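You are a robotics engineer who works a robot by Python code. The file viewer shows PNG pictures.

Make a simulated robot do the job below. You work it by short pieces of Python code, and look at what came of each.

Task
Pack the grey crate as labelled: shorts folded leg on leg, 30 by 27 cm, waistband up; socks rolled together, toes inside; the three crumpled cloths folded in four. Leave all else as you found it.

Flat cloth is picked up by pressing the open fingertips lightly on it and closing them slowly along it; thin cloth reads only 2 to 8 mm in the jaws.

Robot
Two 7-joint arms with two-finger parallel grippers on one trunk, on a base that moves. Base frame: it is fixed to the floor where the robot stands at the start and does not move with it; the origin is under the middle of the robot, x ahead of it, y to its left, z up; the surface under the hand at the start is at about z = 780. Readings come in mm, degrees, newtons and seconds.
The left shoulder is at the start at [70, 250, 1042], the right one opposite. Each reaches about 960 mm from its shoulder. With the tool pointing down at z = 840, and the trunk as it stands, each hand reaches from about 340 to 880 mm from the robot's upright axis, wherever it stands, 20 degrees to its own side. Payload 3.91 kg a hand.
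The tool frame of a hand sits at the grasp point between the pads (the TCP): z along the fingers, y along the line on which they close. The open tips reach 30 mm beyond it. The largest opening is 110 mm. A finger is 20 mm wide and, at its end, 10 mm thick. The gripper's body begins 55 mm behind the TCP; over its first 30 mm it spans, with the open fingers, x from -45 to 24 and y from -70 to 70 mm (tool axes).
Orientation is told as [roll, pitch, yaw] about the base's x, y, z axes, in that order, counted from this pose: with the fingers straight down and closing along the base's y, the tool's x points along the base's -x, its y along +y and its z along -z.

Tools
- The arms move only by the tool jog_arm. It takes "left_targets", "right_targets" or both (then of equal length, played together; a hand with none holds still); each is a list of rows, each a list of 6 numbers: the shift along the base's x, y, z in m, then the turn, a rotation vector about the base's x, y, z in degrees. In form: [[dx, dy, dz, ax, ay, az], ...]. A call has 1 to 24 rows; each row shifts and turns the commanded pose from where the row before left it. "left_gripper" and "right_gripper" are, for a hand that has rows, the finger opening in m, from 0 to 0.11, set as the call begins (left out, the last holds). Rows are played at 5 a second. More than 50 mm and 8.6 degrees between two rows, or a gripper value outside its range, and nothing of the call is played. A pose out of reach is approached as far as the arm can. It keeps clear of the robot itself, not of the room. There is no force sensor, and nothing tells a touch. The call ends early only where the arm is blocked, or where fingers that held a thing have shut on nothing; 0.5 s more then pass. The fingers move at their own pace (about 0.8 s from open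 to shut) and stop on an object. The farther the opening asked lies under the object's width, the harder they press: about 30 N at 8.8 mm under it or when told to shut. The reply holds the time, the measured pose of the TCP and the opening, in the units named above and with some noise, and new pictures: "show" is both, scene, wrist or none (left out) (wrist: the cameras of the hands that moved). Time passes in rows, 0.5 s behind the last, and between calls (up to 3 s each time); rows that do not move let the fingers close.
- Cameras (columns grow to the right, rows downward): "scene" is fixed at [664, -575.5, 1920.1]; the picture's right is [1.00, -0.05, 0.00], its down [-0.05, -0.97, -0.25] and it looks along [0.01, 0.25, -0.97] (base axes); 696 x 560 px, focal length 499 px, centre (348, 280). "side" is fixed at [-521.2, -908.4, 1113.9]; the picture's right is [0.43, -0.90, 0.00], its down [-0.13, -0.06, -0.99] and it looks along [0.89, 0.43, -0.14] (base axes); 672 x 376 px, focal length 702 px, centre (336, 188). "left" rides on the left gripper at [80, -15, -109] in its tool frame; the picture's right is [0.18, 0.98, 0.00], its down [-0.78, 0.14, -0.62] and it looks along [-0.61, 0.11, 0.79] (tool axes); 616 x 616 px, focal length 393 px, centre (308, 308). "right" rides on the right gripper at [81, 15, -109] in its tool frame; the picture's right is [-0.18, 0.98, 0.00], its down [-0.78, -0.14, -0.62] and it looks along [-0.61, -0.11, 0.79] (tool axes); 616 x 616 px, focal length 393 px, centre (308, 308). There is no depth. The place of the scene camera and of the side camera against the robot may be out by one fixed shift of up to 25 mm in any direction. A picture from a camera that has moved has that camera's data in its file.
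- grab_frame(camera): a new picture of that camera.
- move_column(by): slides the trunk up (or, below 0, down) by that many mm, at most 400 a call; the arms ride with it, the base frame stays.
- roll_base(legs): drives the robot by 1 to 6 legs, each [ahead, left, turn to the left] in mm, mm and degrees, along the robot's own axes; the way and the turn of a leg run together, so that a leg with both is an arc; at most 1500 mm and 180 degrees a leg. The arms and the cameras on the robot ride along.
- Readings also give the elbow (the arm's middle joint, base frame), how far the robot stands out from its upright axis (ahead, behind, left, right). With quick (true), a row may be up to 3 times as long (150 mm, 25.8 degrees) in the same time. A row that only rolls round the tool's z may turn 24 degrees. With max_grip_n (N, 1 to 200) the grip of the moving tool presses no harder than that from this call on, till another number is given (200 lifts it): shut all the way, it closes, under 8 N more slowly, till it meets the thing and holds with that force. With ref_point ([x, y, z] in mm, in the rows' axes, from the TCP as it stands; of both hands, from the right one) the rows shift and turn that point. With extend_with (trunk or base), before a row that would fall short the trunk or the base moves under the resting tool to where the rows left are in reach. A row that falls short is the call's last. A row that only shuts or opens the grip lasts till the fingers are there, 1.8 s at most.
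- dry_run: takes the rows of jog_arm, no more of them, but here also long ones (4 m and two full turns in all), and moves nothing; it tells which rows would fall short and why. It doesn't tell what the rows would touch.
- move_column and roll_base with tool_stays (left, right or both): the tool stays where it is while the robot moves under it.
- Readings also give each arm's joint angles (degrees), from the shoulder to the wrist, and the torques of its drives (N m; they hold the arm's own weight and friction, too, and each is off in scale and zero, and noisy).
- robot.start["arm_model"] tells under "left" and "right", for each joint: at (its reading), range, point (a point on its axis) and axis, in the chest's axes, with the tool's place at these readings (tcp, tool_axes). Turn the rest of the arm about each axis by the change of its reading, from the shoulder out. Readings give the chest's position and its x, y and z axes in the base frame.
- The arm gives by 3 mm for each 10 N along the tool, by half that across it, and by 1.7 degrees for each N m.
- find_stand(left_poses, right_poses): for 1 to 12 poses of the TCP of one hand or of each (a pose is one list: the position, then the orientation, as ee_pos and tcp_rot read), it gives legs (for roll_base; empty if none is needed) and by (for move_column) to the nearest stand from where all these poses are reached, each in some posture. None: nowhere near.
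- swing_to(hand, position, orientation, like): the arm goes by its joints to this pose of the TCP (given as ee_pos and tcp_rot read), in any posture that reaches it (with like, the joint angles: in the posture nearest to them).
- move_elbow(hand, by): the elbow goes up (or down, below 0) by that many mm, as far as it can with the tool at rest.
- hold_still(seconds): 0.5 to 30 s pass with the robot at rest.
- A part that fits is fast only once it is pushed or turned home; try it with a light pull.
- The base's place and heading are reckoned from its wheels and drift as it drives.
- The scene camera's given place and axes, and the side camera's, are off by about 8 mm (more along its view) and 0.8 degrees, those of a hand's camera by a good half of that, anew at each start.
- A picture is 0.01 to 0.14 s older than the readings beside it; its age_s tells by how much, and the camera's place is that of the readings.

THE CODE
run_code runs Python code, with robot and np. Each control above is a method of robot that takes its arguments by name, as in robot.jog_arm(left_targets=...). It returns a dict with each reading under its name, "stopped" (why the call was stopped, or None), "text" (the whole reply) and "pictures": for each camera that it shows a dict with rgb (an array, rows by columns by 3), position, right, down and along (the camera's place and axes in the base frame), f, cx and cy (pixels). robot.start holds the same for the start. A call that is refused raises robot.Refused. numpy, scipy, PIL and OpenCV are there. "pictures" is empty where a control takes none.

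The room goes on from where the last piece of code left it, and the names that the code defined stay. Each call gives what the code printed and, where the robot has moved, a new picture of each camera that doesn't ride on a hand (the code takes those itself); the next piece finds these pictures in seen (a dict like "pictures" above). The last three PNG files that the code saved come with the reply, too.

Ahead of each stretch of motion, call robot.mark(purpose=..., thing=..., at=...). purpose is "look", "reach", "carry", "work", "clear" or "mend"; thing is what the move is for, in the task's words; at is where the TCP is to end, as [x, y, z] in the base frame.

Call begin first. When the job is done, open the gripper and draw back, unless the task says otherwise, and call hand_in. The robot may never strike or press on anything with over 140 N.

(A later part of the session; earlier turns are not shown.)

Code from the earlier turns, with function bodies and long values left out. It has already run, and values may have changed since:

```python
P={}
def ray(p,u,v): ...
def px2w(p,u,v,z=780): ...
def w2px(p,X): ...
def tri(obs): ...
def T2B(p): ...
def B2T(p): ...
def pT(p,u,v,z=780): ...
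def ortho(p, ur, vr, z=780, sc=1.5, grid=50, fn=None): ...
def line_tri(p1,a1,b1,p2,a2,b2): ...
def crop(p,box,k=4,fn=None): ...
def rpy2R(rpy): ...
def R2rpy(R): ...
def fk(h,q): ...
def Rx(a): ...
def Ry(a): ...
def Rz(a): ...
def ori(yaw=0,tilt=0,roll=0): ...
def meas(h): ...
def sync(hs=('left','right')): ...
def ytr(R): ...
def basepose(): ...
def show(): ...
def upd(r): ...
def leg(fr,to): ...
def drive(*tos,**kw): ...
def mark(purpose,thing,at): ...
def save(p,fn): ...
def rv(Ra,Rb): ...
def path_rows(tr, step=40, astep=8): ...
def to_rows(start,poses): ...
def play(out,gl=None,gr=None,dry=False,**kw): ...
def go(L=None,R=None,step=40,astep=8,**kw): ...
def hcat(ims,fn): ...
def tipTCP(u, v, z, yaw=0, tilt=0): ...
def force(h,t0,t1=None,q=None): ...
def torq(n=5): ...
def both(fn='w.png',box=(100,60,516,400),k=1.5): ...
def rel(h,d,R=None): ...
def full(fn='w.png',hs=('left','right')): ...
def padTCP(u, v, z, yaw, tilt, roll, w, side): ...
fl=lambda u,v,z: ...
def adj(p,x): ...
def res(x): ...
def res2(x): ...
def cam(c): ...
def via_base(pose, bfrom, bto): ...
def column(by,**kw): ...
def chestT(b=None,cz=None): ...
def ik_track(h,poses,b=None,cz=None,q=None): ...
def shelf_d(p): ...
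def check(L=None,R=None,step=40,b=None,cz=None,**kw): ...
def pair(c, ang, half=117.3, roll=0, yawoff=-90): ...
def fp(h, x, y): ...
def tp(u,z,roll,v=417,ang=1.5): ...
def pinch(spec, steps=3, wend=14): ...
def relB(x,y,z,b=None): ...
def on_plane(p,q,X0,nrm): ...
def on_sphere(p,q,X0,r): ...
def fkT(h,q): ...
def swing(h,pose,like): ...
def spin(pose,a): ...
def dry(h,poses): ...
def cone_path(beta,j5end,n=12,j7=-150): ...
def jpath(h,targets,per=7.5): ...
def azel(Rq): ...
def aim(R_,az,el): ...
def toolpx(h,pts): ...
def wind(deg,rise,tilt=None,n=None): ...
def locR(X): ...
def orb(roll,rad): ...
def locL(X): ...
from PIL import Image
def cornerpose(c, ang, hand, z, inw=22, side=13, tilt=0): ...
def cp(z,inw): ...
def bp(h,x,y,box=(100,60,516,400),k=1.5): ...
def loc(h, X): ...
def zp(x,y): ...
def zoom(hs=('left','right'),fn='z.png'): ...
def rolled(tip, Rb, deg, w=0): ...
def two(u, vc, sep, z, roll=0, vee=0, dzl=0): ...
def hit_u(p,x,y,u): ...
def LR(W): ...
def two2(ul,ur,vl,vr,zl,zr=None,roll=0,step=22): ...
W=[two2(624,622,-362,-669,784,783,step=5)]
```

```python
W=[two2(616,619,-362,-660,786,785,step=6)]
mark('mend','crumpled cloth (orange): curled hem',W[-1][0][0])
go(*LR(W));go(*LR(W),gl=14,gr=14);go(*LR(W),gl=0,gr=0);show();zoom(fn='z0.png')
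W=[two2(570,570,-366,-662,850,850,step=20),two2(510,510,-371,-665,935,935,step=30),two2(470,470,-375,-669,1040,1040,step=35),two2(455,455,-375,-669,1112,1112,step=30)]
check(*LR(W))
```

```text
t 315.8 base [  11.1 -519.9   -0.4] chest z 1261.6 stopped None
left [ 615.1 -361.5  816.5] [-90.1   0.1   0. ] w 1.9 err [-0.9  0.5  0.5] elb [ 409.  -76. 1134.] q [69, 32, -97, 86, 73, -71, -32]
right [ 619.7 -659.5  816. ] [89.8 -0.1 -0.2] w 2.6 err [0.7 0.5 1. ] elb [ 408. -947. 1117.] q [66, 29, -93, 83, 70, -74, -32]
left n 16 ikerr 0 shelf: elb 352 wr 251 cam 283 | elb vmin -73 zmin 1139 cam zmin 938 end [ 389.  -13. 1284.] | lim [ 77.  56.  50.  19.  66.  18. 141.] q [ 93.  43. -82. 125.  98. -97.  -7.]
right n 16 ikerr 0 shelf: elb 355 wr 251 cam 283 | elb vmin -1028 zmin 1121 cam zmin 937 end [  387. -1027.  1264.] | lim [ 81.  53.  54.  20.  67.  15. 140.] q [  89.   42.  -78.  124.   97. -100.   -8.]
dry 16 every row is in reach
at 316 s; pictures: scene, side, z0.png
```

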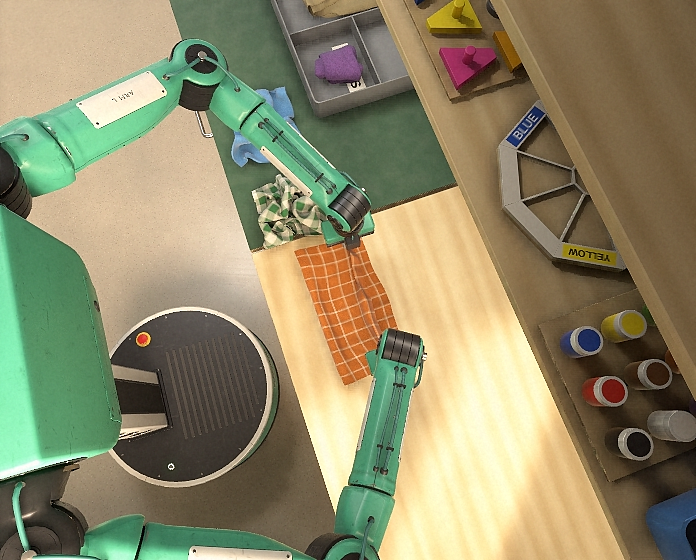

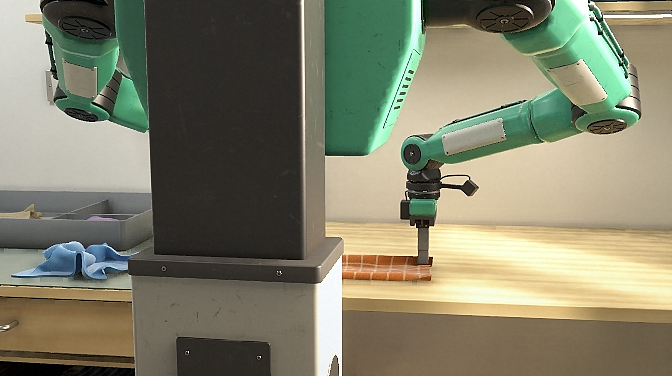

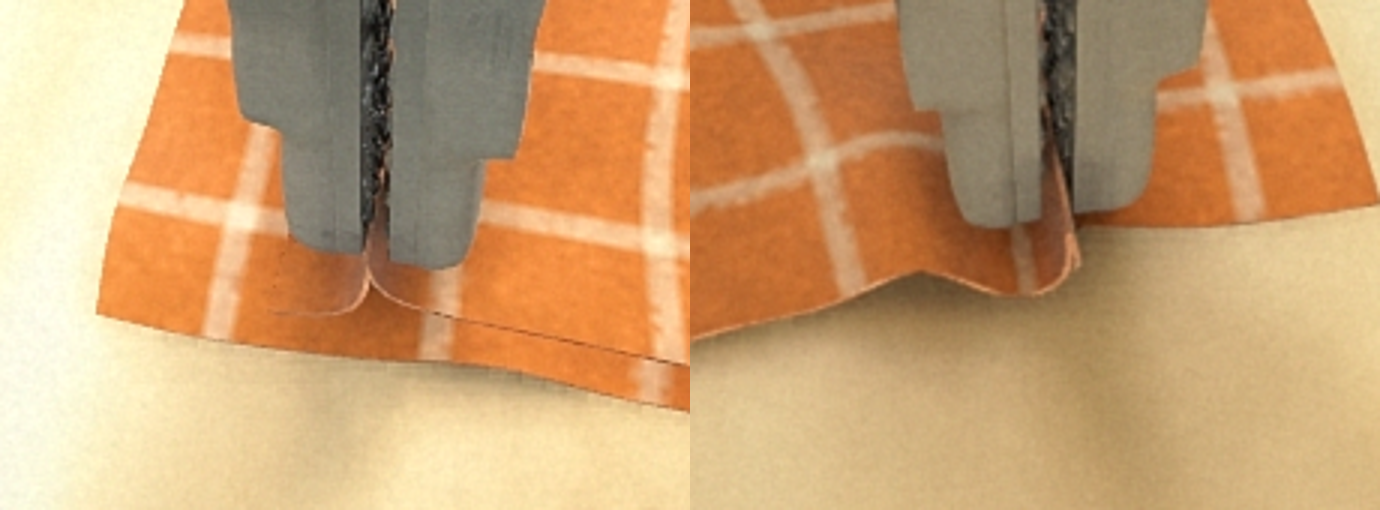

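```python
W=[two2(570,570,-366,-662,850,850,step=20),two2(510,510,-372,-666,935,935,step=30),two2(475,475,-376,-670,1040,1040,step=35),two2(465,465,-376,-670,1110,1110,step=25)]
mark('mend','crumpled cloth (orange): lay out again',W[-1][0][0])
go(*LR(W));show();full()
ps=cam('side')
Image.fromarray(ps['rgb']).crop((310,70,470,290)).resize((800,1100),Image.BICUBIC).save('z.png')
```

```text
t 319.5 base [  11.1 -519.9   -0.4] chest z 1262.5 stopped None
left [ 464.7 -375.6 1140.2] [-90.    0.2   0. ] w 1.9 err [-0.3  0.4  0.2] elb [ 391.  -15. 1281.] q [93, 43, -81, 124, 98, -97, -8]
right [ 465.7 -669.7 1140.3] [89.7 -0.  -0.1] w 2.2 err [0.7 0.3 0.3] elb [  387. -1026.  1262.] q [89, 42, -77, 124, 96, -100, -8]
at 321 s; pictures: scene, side, w.png, z.png
```

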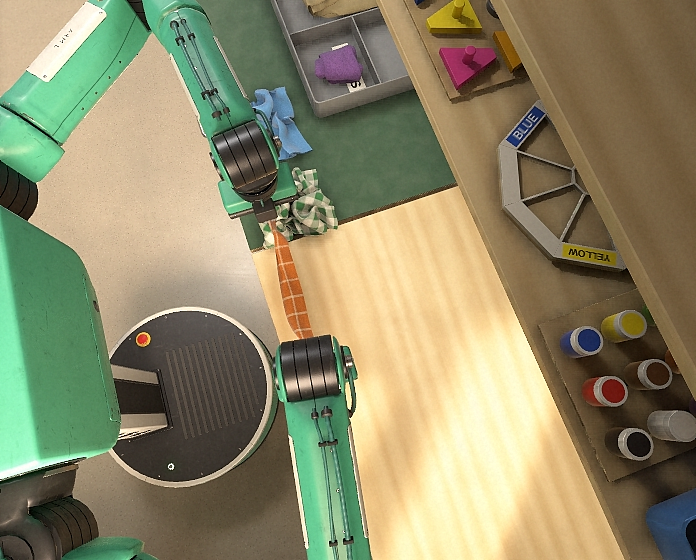

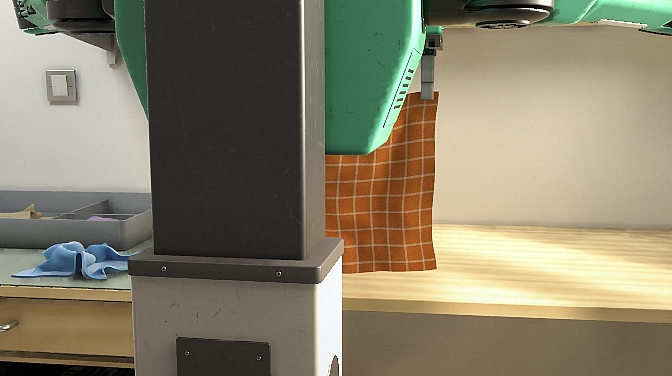

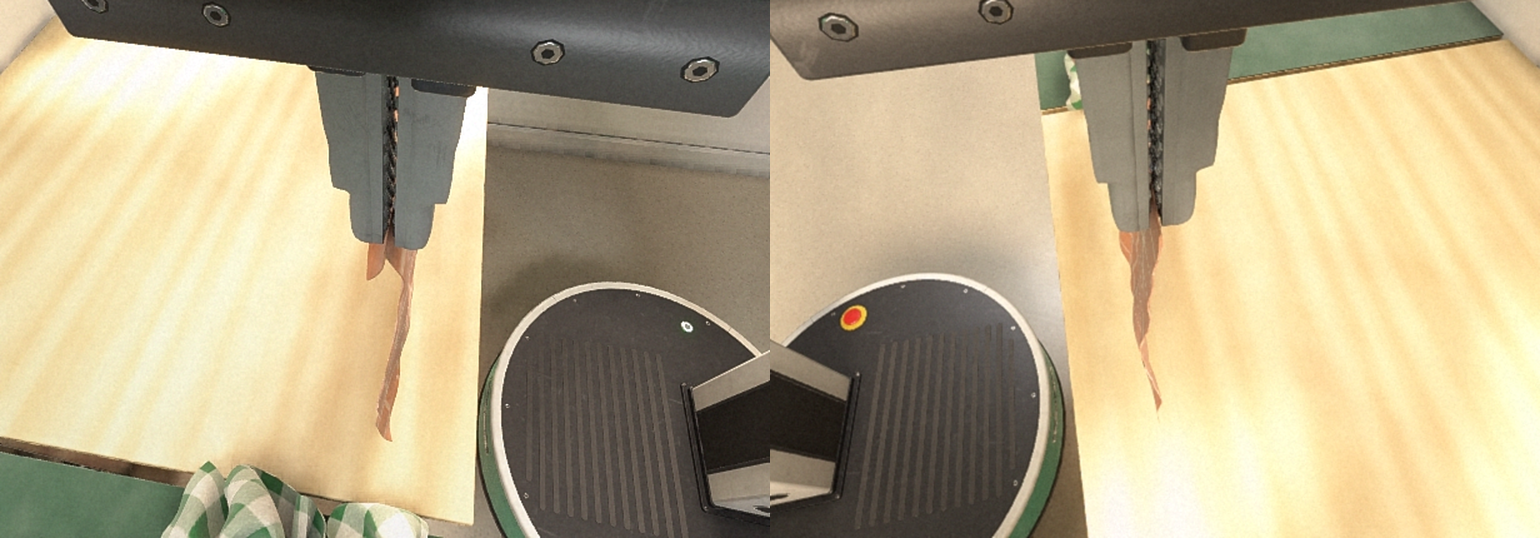

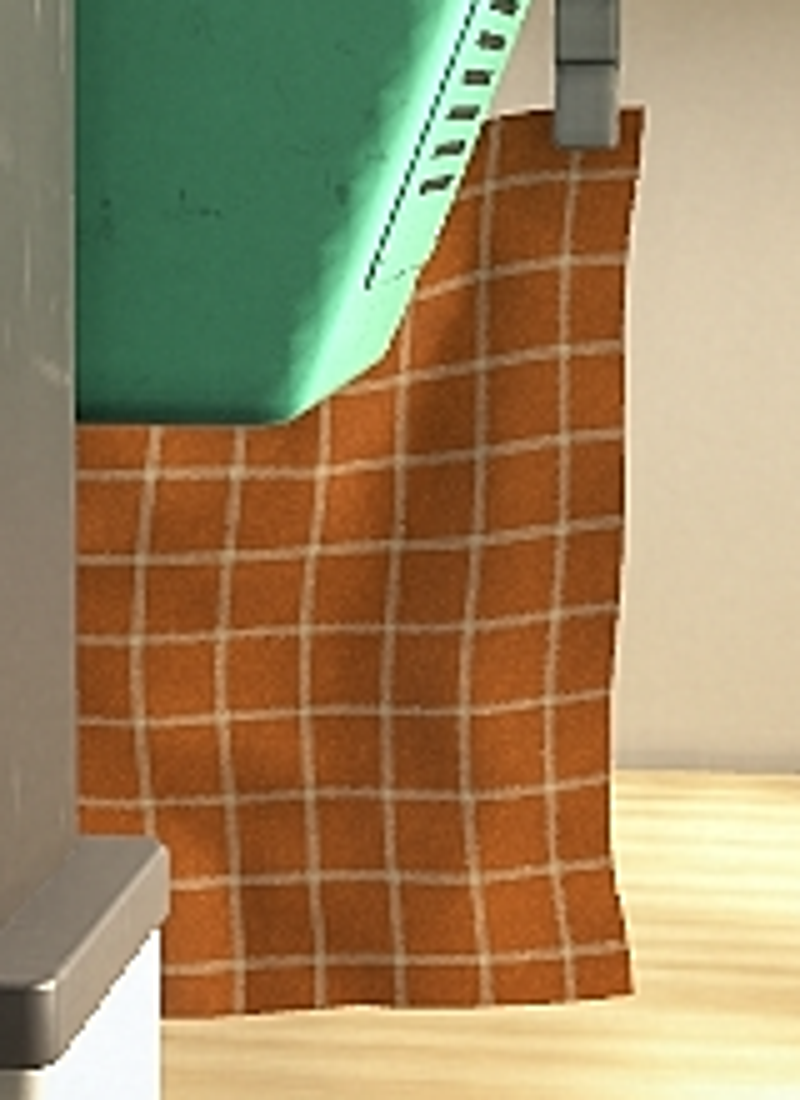

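```python
W=[two2(492,492,-375,-671,1078,1078,step=18),two2(590,590,-374,-672,988,988,step=25),two2(680,680,-374,-672,903,903,step=25)]
check(*LR(W))
mark('work','crumpled cloth (orange): lay out flat',W[-1][0][0])
go(*LR(W));show()
ortho(cam('scene'),(420,740),(-730,-300),780,3,fn='o.png');cam('left');cam('right')
hcat([ortho(P['left'],(450,720),(-520,-320),780,3,grid=20),ortho(P['right'],(450,720),(-730,-530),780,3,grid=20)],'o2.png')
```

```text
left n 14 ikerr 0 shelf: elb 315 wr 144 cam 203 | elb vmin -101 zmin 1184 cam zmin 1042 end [ 437. -101. 1184.] | lim [ 79.  51.  56.  22.  68.  18. 133.] q [ 77.  28. -91.  78.  80. -81. -39.]
right n 14 ikerr 0 shelf: elb 325 wr 144 cam 203 | elb vmin -1025 zmin 1170 cam zmin 1042 end [ 430. -941. 1170.] | lim [ 82.  51.  60.  22.  70.  15. 132.] q [ 75.  28. -87.  78.  78. -83. -40.]
dry 14 every row is in reach
t 325.3 base [  11.1 -519.9   -0.4] chest z 1262.1 stopped None
left [ 680.  -374.1  932.9] [-90.1   0.1   0.2] w 1.9 err [ 0.  -0.1 -0.1] elb [ 436.  -96. 1187.] q [78, 29, -91, 80, 80, -81, -38]
right [ 680.9 -671.5  933.4] [89.8 -0.2 -0.2] w 2.2 err [0.9 0.5 0.4] elb [ 429. -944. 1172.] q [75, 28, -87, 79, 78, -84, -39]
at 325 s; pictures: scene, side, o.png, o2.png
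```

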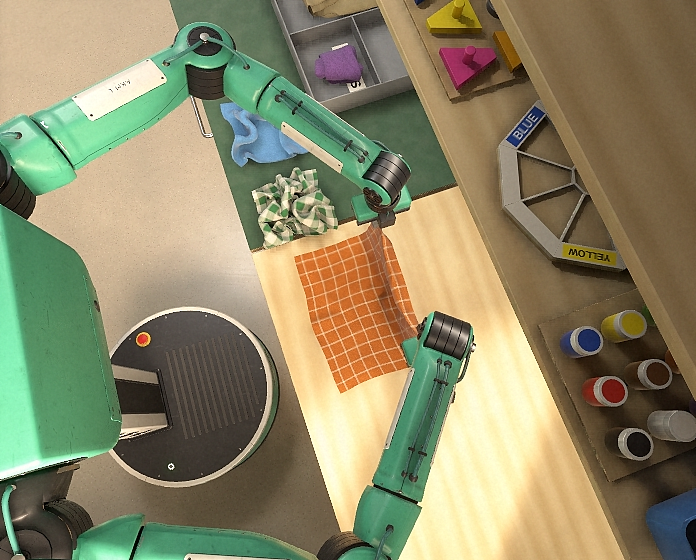

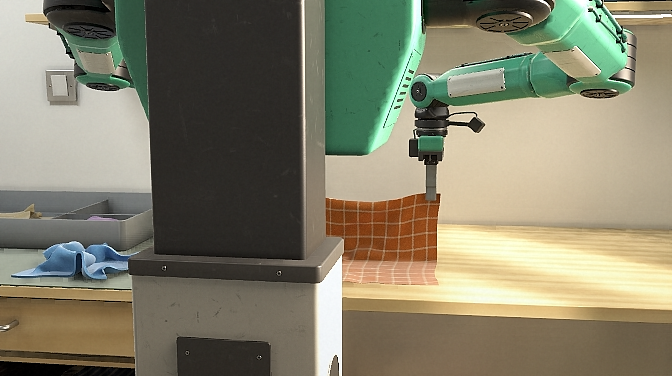

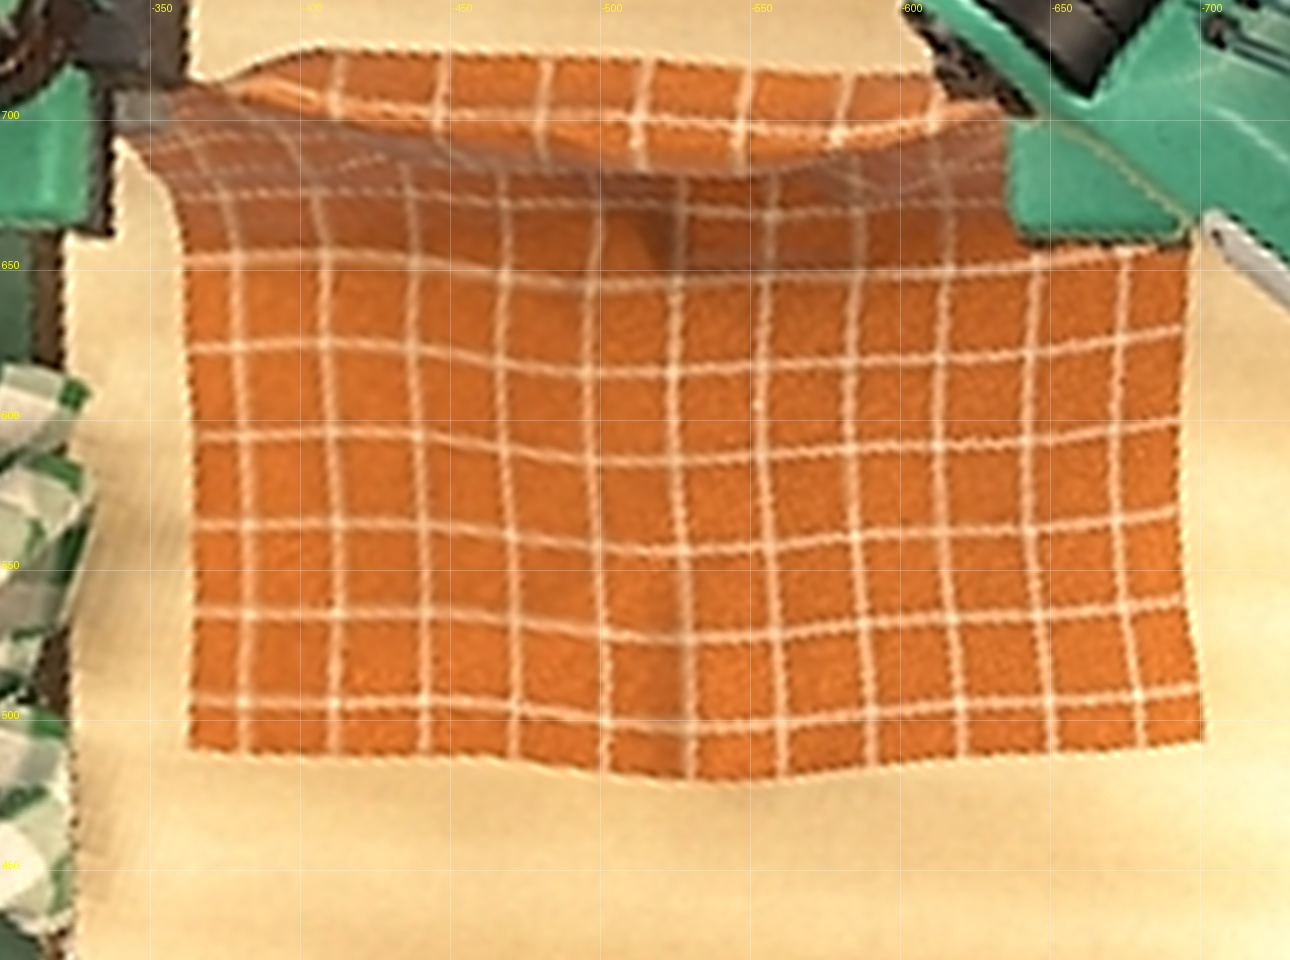

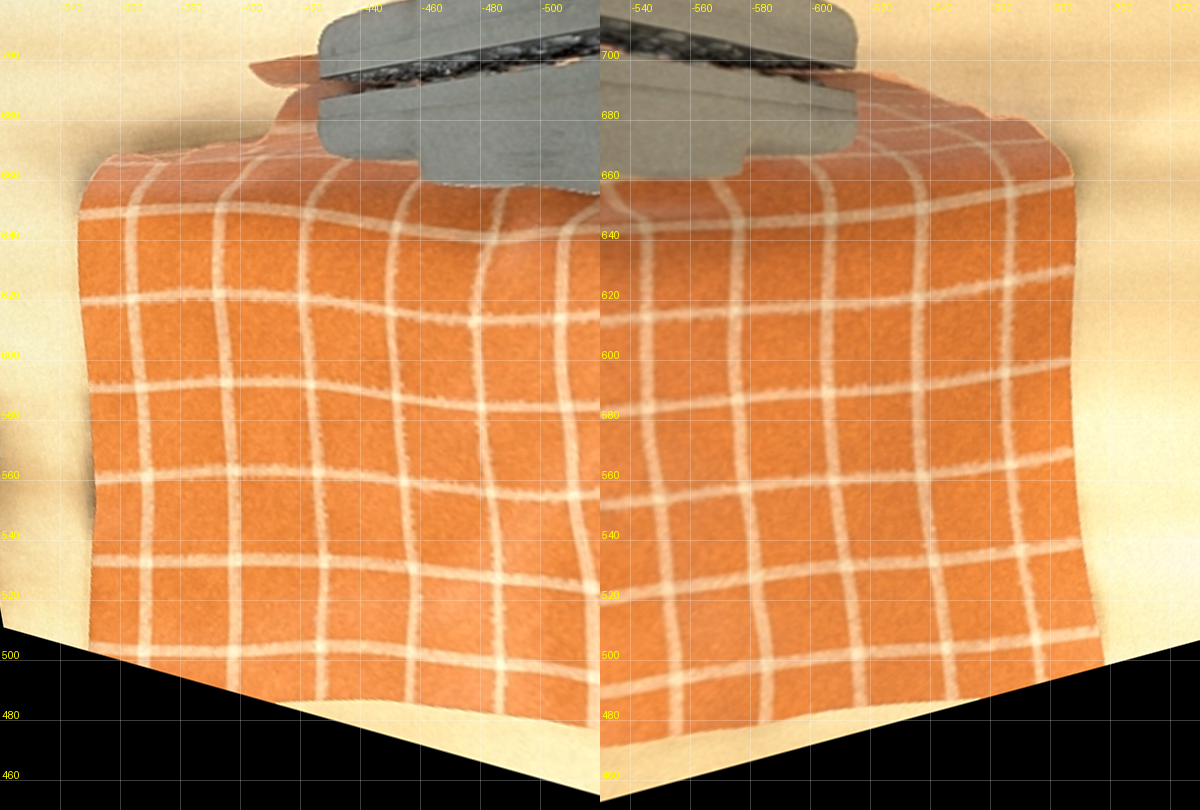

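```python
W=[two2(657,660,-373,-672,898,898,0,22),two2(602,607,-372,-673,848,848,10,22),two2(558,563,-370,-673,807,807,22,18),two2(537,542,-369,-674,790,790,26,10)]
check(*LR(W))
mark('work','crumpled cloth (orange): first fold',W[-1][0][0])
go(*LR(W));show();full()
ortho(cam('scene'),(420,740),(-730,-300),780,3,fn='o.png')
hcat([ortho(P['left'],(460,680),(-460,-320),781,4,grid=20),ortho(P['right'],(460,680),(-710,-570),781,4,grid=20)],'o2.png')
```

```text
left n 13 ikerr 0 shelf: elb 318 wr 159 cam 234 | elb vmin -94 zmin 1115 cam zmin 915 end [ 366.  -29. 1115.] | lim [ 93.  52.  44.  32.  84.  34. 135.] q [  63.   40. -103.  112.   30.  -69.   -0.]
right n 13 ikerr 0 shelf: elb 329 wr 159 cam 234 | elb vmin -1015 zmin 1099 cam zmin 915 end [  352. -1015.  1099.] | lim [ 95.  52.  49.  33.  86.  32. 134.] q [ 59.  40. -98. 111.  30. -70.  -4.]
dry 13 every row is in reach
t 328.5 base [  11.1 -519.9   -0.4] chest z 1262.5 stopped None
left [ 523.7 -368.8  816.6] [-90.3   0.2  25.9] w 1.9 err [-0.2  0.2 -0.4] elb [ 365.  -27. 1116.] q [63, 40, -103, 113, 30, -69, 0]
right [ 529.7 -673.1  817.2] [ 89.9  -0.  -26. ] w 2.2 err [0.9 0.9 0.2] elb [  353. -1015.  1102.] q [60, 40, -99, 112, 30, -70, -4]
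at 329 s; pictures: scene, side, w.png, o.png, o2.png
```

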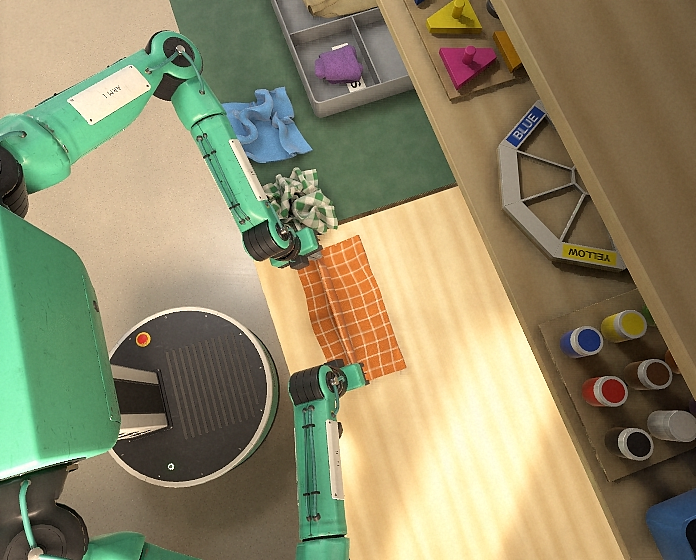

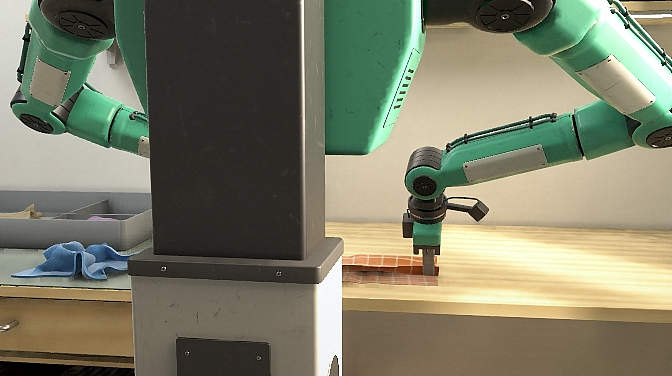

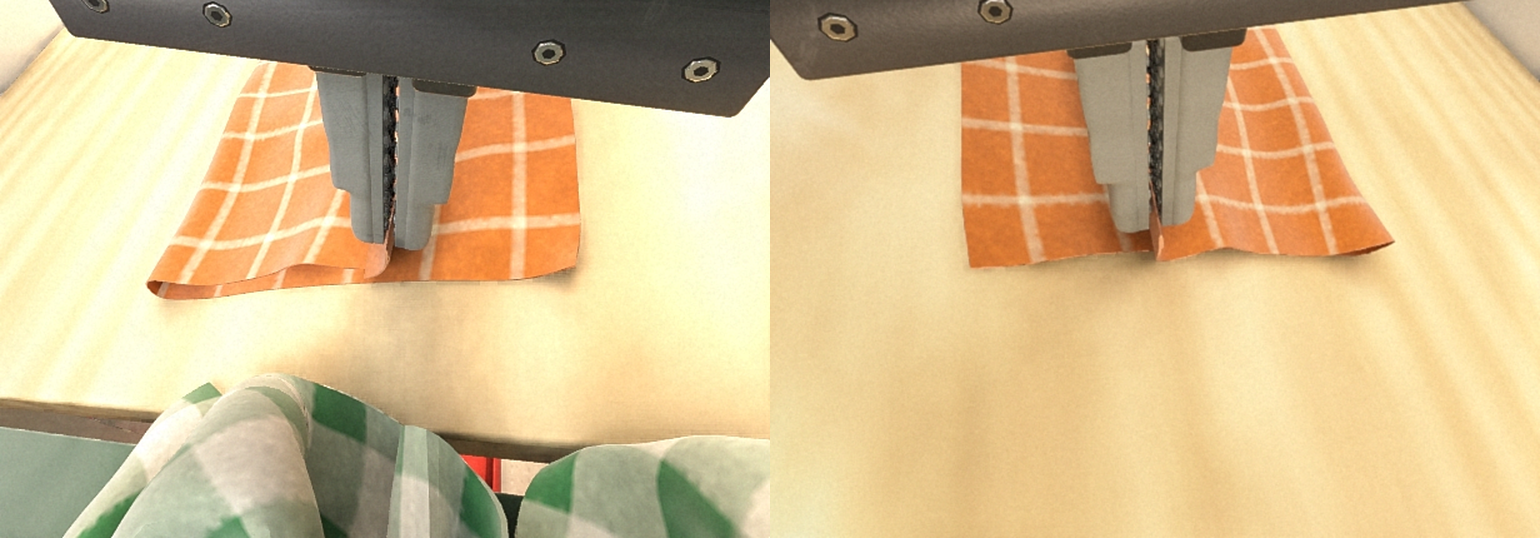

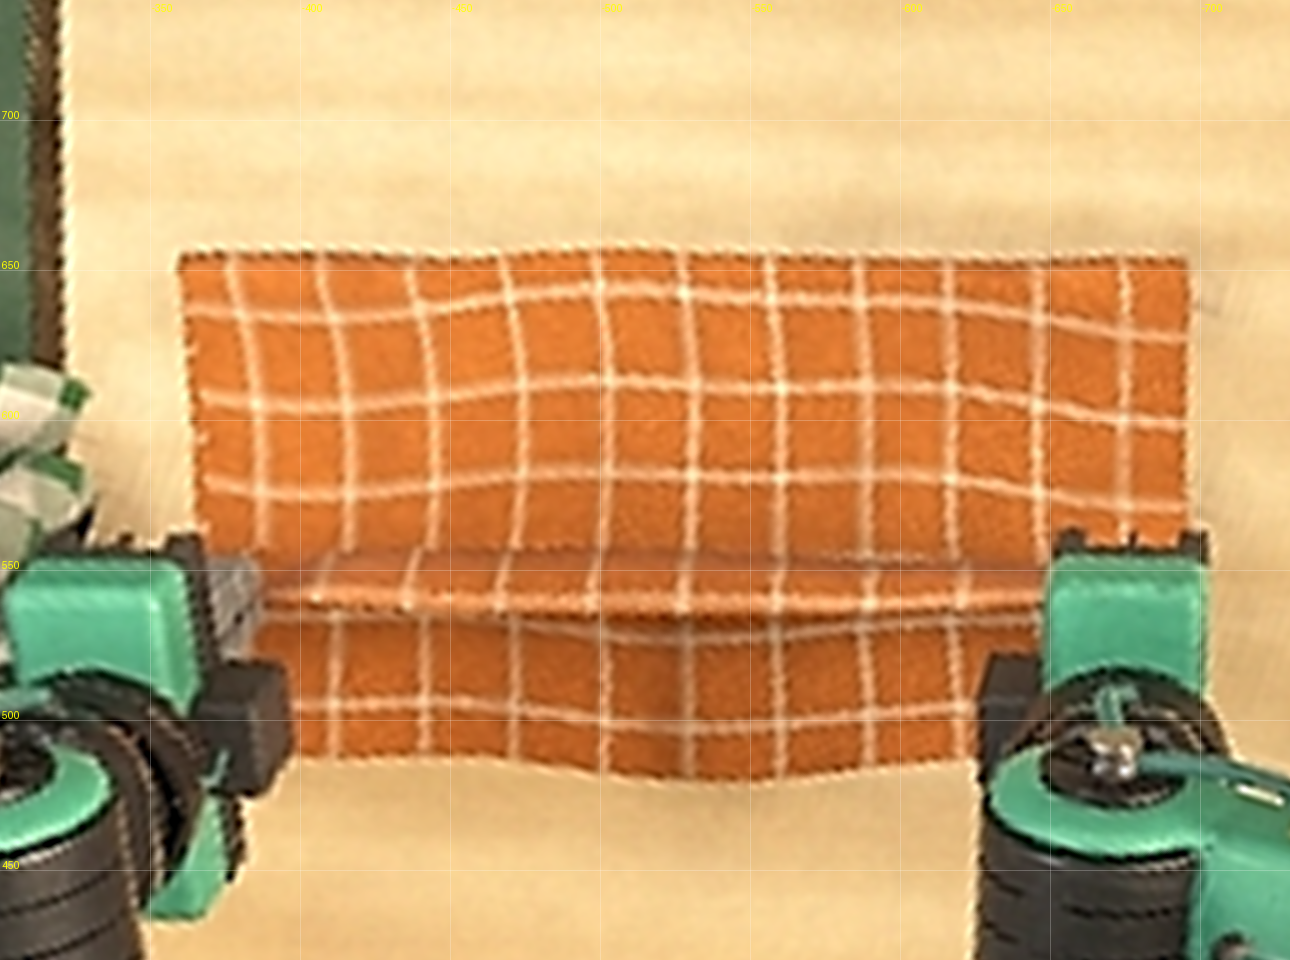

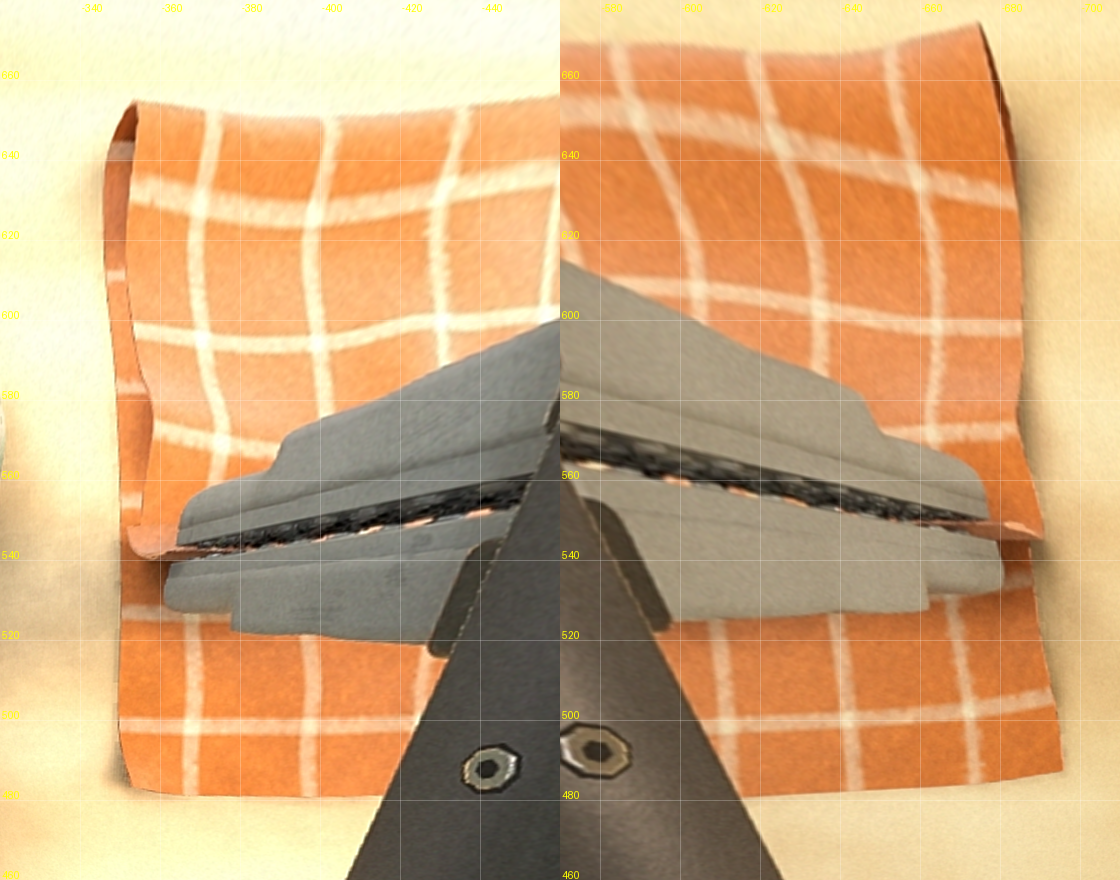

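```python
W=[two2(523,534,-368,-674,790,790,26,6)]
mark('work','crumpled cloth (orange): first fold',W[-1][0][0])
go(*LR(W))
W=[two2(517,528,-368,-674,791,791,20,4)]
go(*LR(W),gl=16,gr=16);zoom(fn='z0.png')
ortho(cam('scene'),(420,740),(-730,-300),780,3,fn='o.png')
```

```text
at 331 s; pictures: scene, side, z0.png, o.png
```

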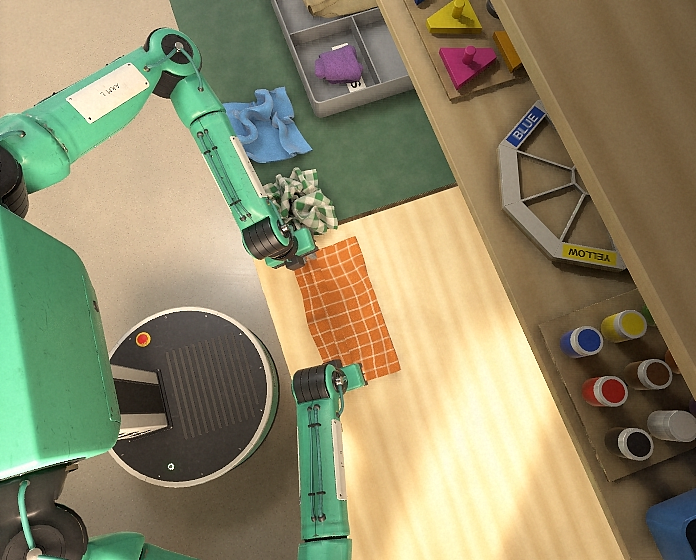

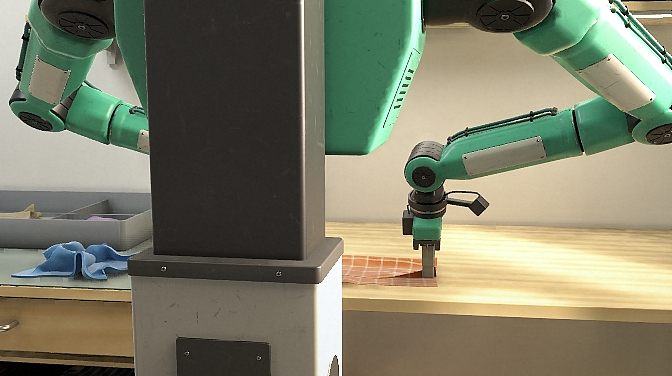

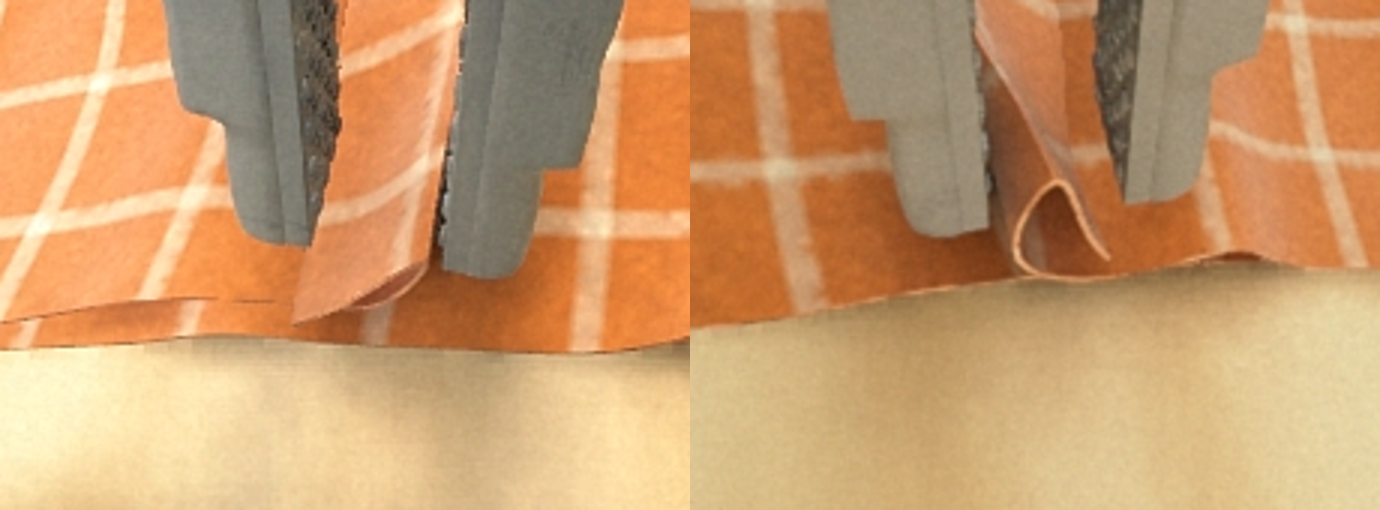

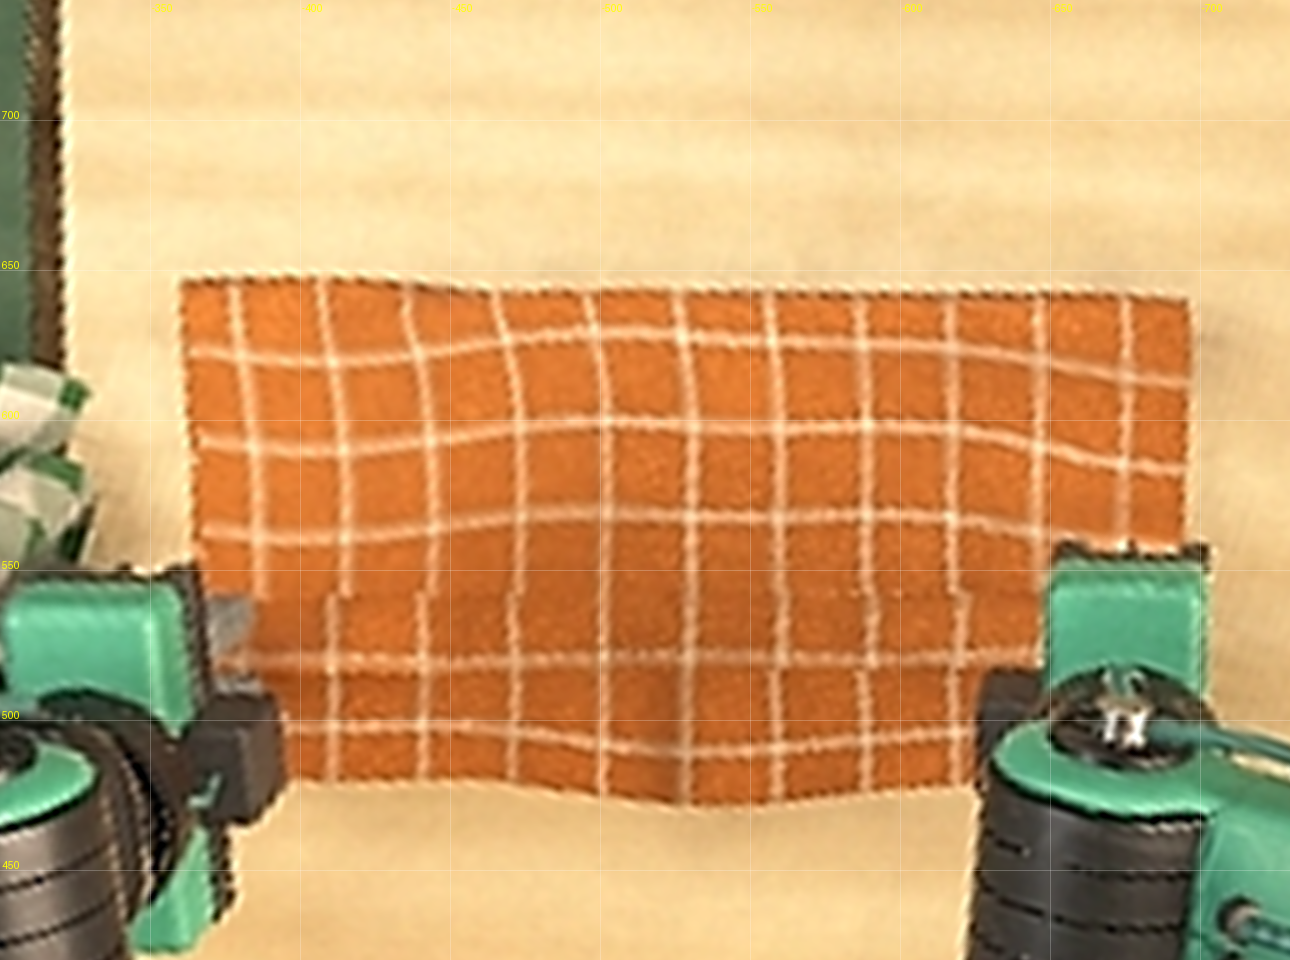

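```python
W=[two2(514,525,-370,-672,786,786,8,5),two2(495,505,-370,-672,784.5,784.5,0,8),two2(462,466,-370,-672,784.5,784.5,0,10),two2(455,458,-372,-670,815,815,0,20)]
mark('work','crumpled cloth (orange): smooth the hem',W[-1][0][0])
go(*LR(W));show();full()
ortho(cam('scene'),(420,740),(-730,-300),780,3,fn='o.png')
```

```text
t 333.0 base [  11.1 -519.9   -0.4] chest z 1262.2 stopped None
left [ 454.3 -371.9  845.3] [-90.1  -0.    0.3] w 16.0 err [-0.7  0.1  0.3] elb [ 373.  -24. 1138.] q [67, 41, -101, 116, 62, -76, -10]
right [ 458.2 -669.4  845.1] [89.9 -0.  -0.3] w 16.3 err [0.2 0.6 0.1] elb [  360. -1018.  1121.] q [64, 41, -96, 115, 61, -78, -12]
at 333 s; pictures: scene, side, w.png, o.png
```

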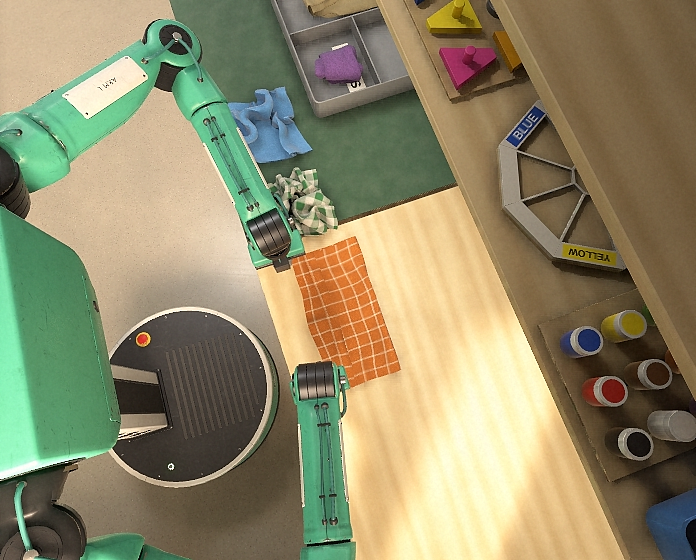

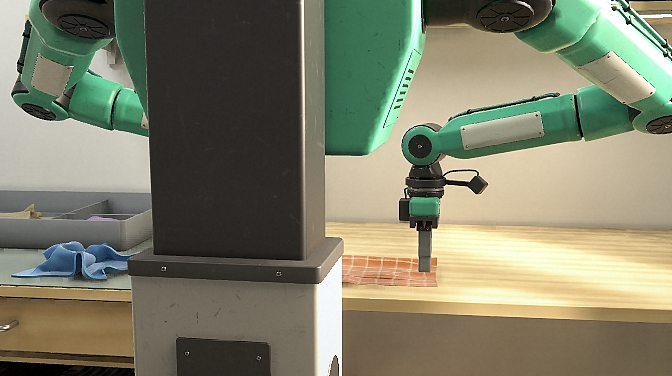

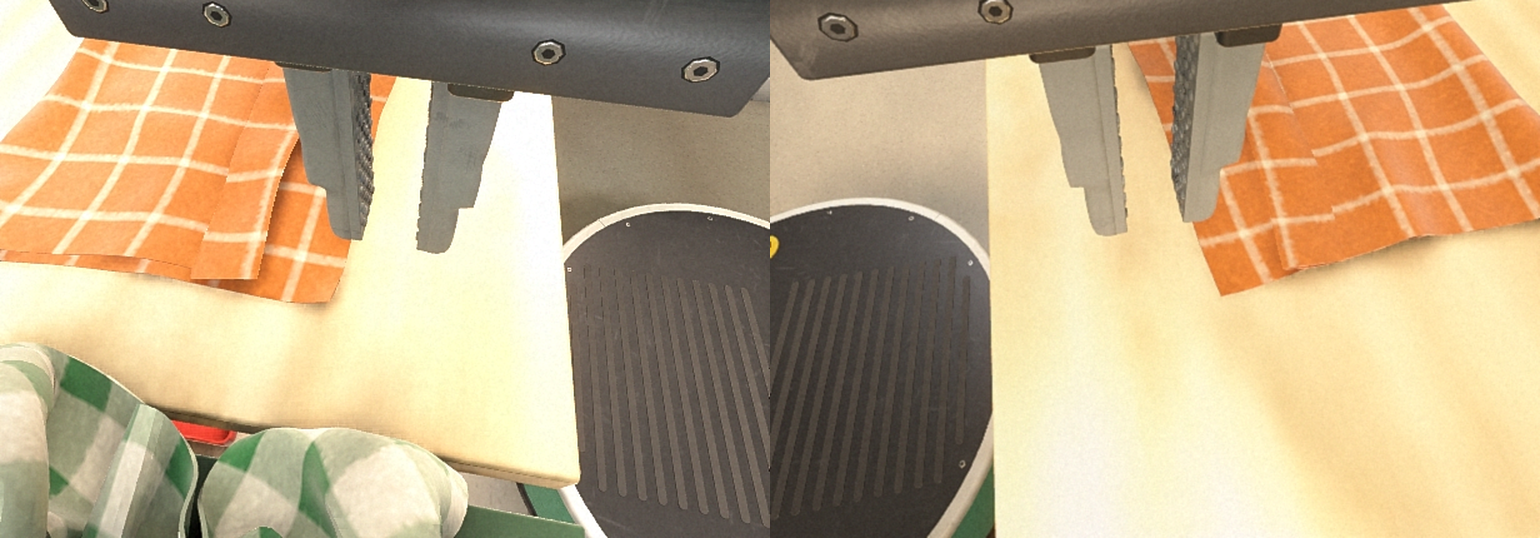

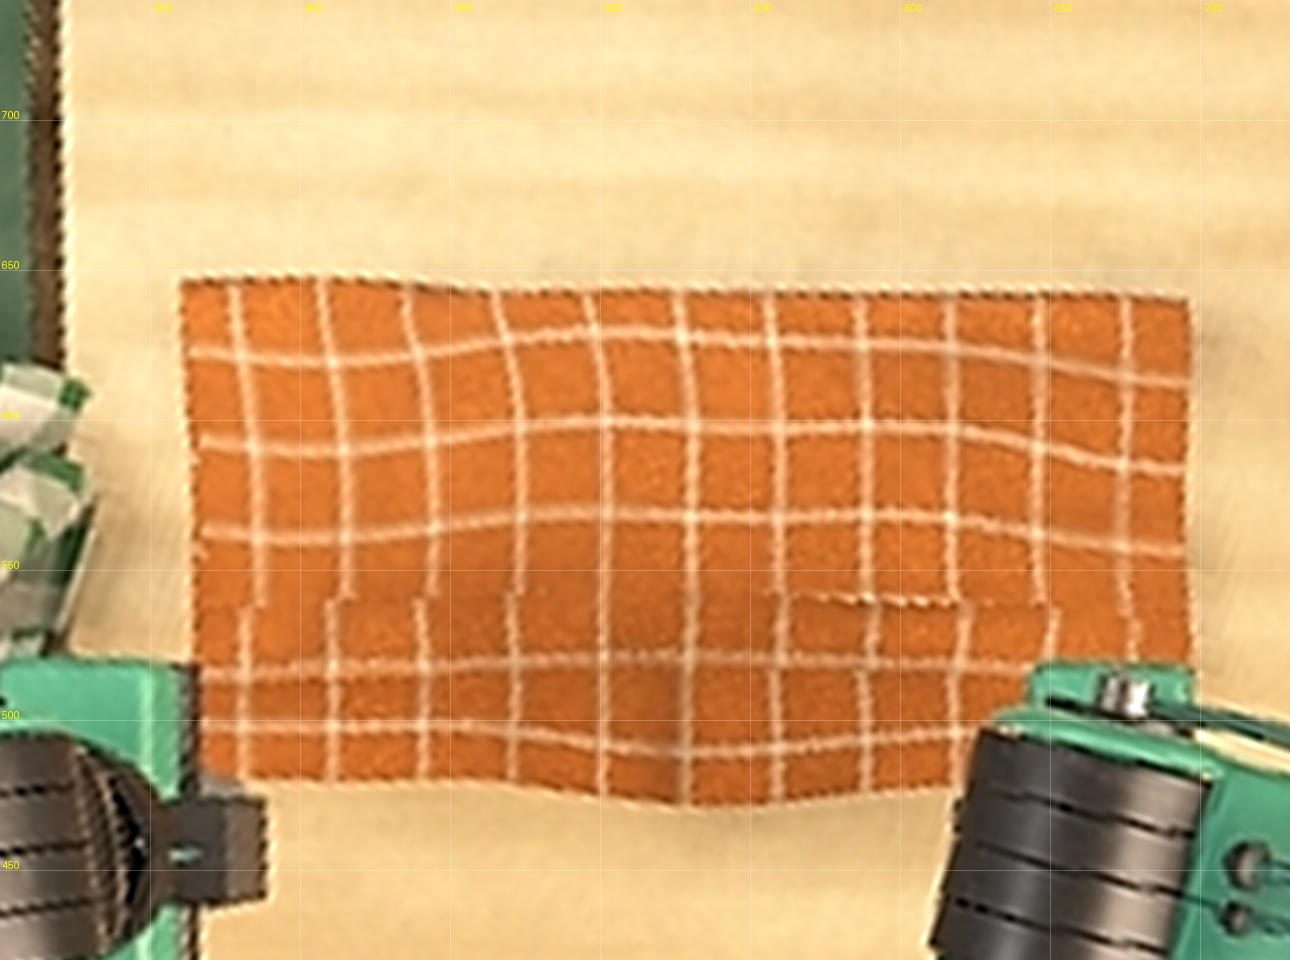

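```python
vc=-518
L=[tipTCP(560,-405,830,-135,6),tipTCP(630,-470,825,-175,14),tipTCP(634,vc,805,-180,15)]
R=[tipTCP(480,-635,830,45,0),tipTCP(520,-565,825,5,0),tipTCP(548,vc,805,0,0)]
check(L,R)
for sep in(115,105):
    L2=L+[tipTCP(622,vc,779,-180,0)];R2=R+[tipTCP(622-sep,vc,779,0,0)]
    check(L2,R2)
```

```text
left n 14 ikerr 0 shelf: elb 303 wr 232 cam 316 | elb vmin -243 zmin 1139 cam zmin 921 end [ 463. -243. 1139.] | lim [96. 30. 46. 32. 71. 34. 44.] q [  72.    7.  -99.   58.   93.  -81. -128.]
right n 14 ikerr 0 shelf: elb 395 wr 306 cam 420 | elb vmin -1013 zmin 1052 cam zmin 944 end [ 408. -860. 1052.] | lim [107.  38.  52.  30. 102.  26. 102.] q [ 57.  15. -82.  88.  58. -87.  70.]
dry 14 every row is in reach
left n 16 ikerr 0 shelf: elb 303 wr 232 cam 316 | elb vmin -243 zmin 1139 cam zmin 918 end [ 460. -216. 1139.] | lim [96. 30. 43. 32. 71. 34. 44.] q [  72.   11. -104.   71.   78.  -68. -115.]
right n 16 ikerr 0 shelf: elb 395 wr 306 cam 420 | elb vmin -1013 zmin 1034 cam zmin 918 end [ 393. -869. 1034.] | lim [107.  38.  52.  30. 102.  26.  97.] q [ 53.  17. -84.  92.  55. -86.  75.]
dry 16 every row is in reach
left n 16 ikerr 0 shelf: elb 303 wr 232 cam 316 | elb vmin -243 zmin 1139 cam zmin 918 end [ 460. -216. 1139.] | lim [96. 30. 43. 32. 71. 34. 44.] q [  72.   11. -104.   71.   78.  -68. -115.]
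right n 16 ikerr 0 shelf: elb 395 wr 306 cam 420 | elb vmin -1013 zmin 1036 cam zmin 918 end [ 395. -866. 1036.] | lim [107.  38.  52.  30. 102.  26.  99.] q [ 54.  16. -84.  91.  56. -86.  73.]
dry 16 every row is in reach
at 333 s; pictures: scene, side
```

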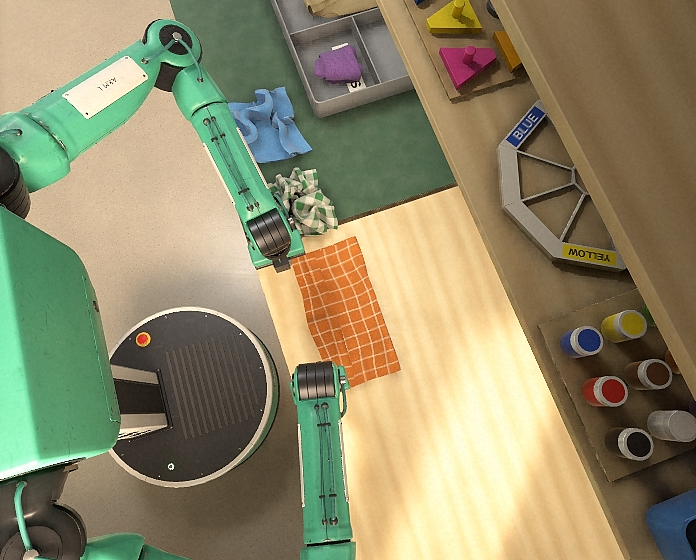

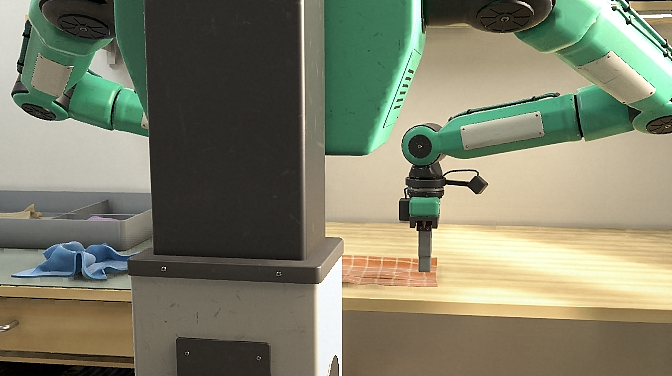

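```python
L=[tipTCP(560,-405,830,-135,6),tipTCP(630,-470,825,-175,14),tipTCP(634,vc,805,-180,16)]
R=[tipTCP(475,-635,830,45,0),tipTCP(505,-565,825,5,0),tipTCP(535,vc,805,0,0)]
mark('reach','crumpled cloth (orange), middle line',L[-1][0])
go(L,R,gl=52,gr=52);show();full()
Image.fromarray(cam('scene')['rgb']).crop((240,200,460,420)).resize((880,880),Image.BICUBIC).save('z.png')
hcat([ortho(P['left'],(520,680),(-600,-440),781,4,grid=20),ortho(P['right'],(450,610),(-600,-440),781,4,grid=20)],'o2.png')
```

```text
t 336.4 base [  11.1 -519.9   -0.4] chest z 1262.5 stopped None
left [ 633.  -517.8  835.9] [179.9  16.4   0.3] w 52.0 err [ 0.3  0.2 -0.7] elb [ 462. -243. 1136.] q [72, 7, -98, 58, 93, -82, -129]
right [ 535.  -517.4  835.5] [-0.2 -0.2 -0.4] w 52.3 err [-0.   0.6  0.5] elb [ 405. -864. 1049.] q [56, 16, -82, 91, 58, -89, 73]
at 336 s; pictures: scene, side, w.png, z.png, o2.png
```

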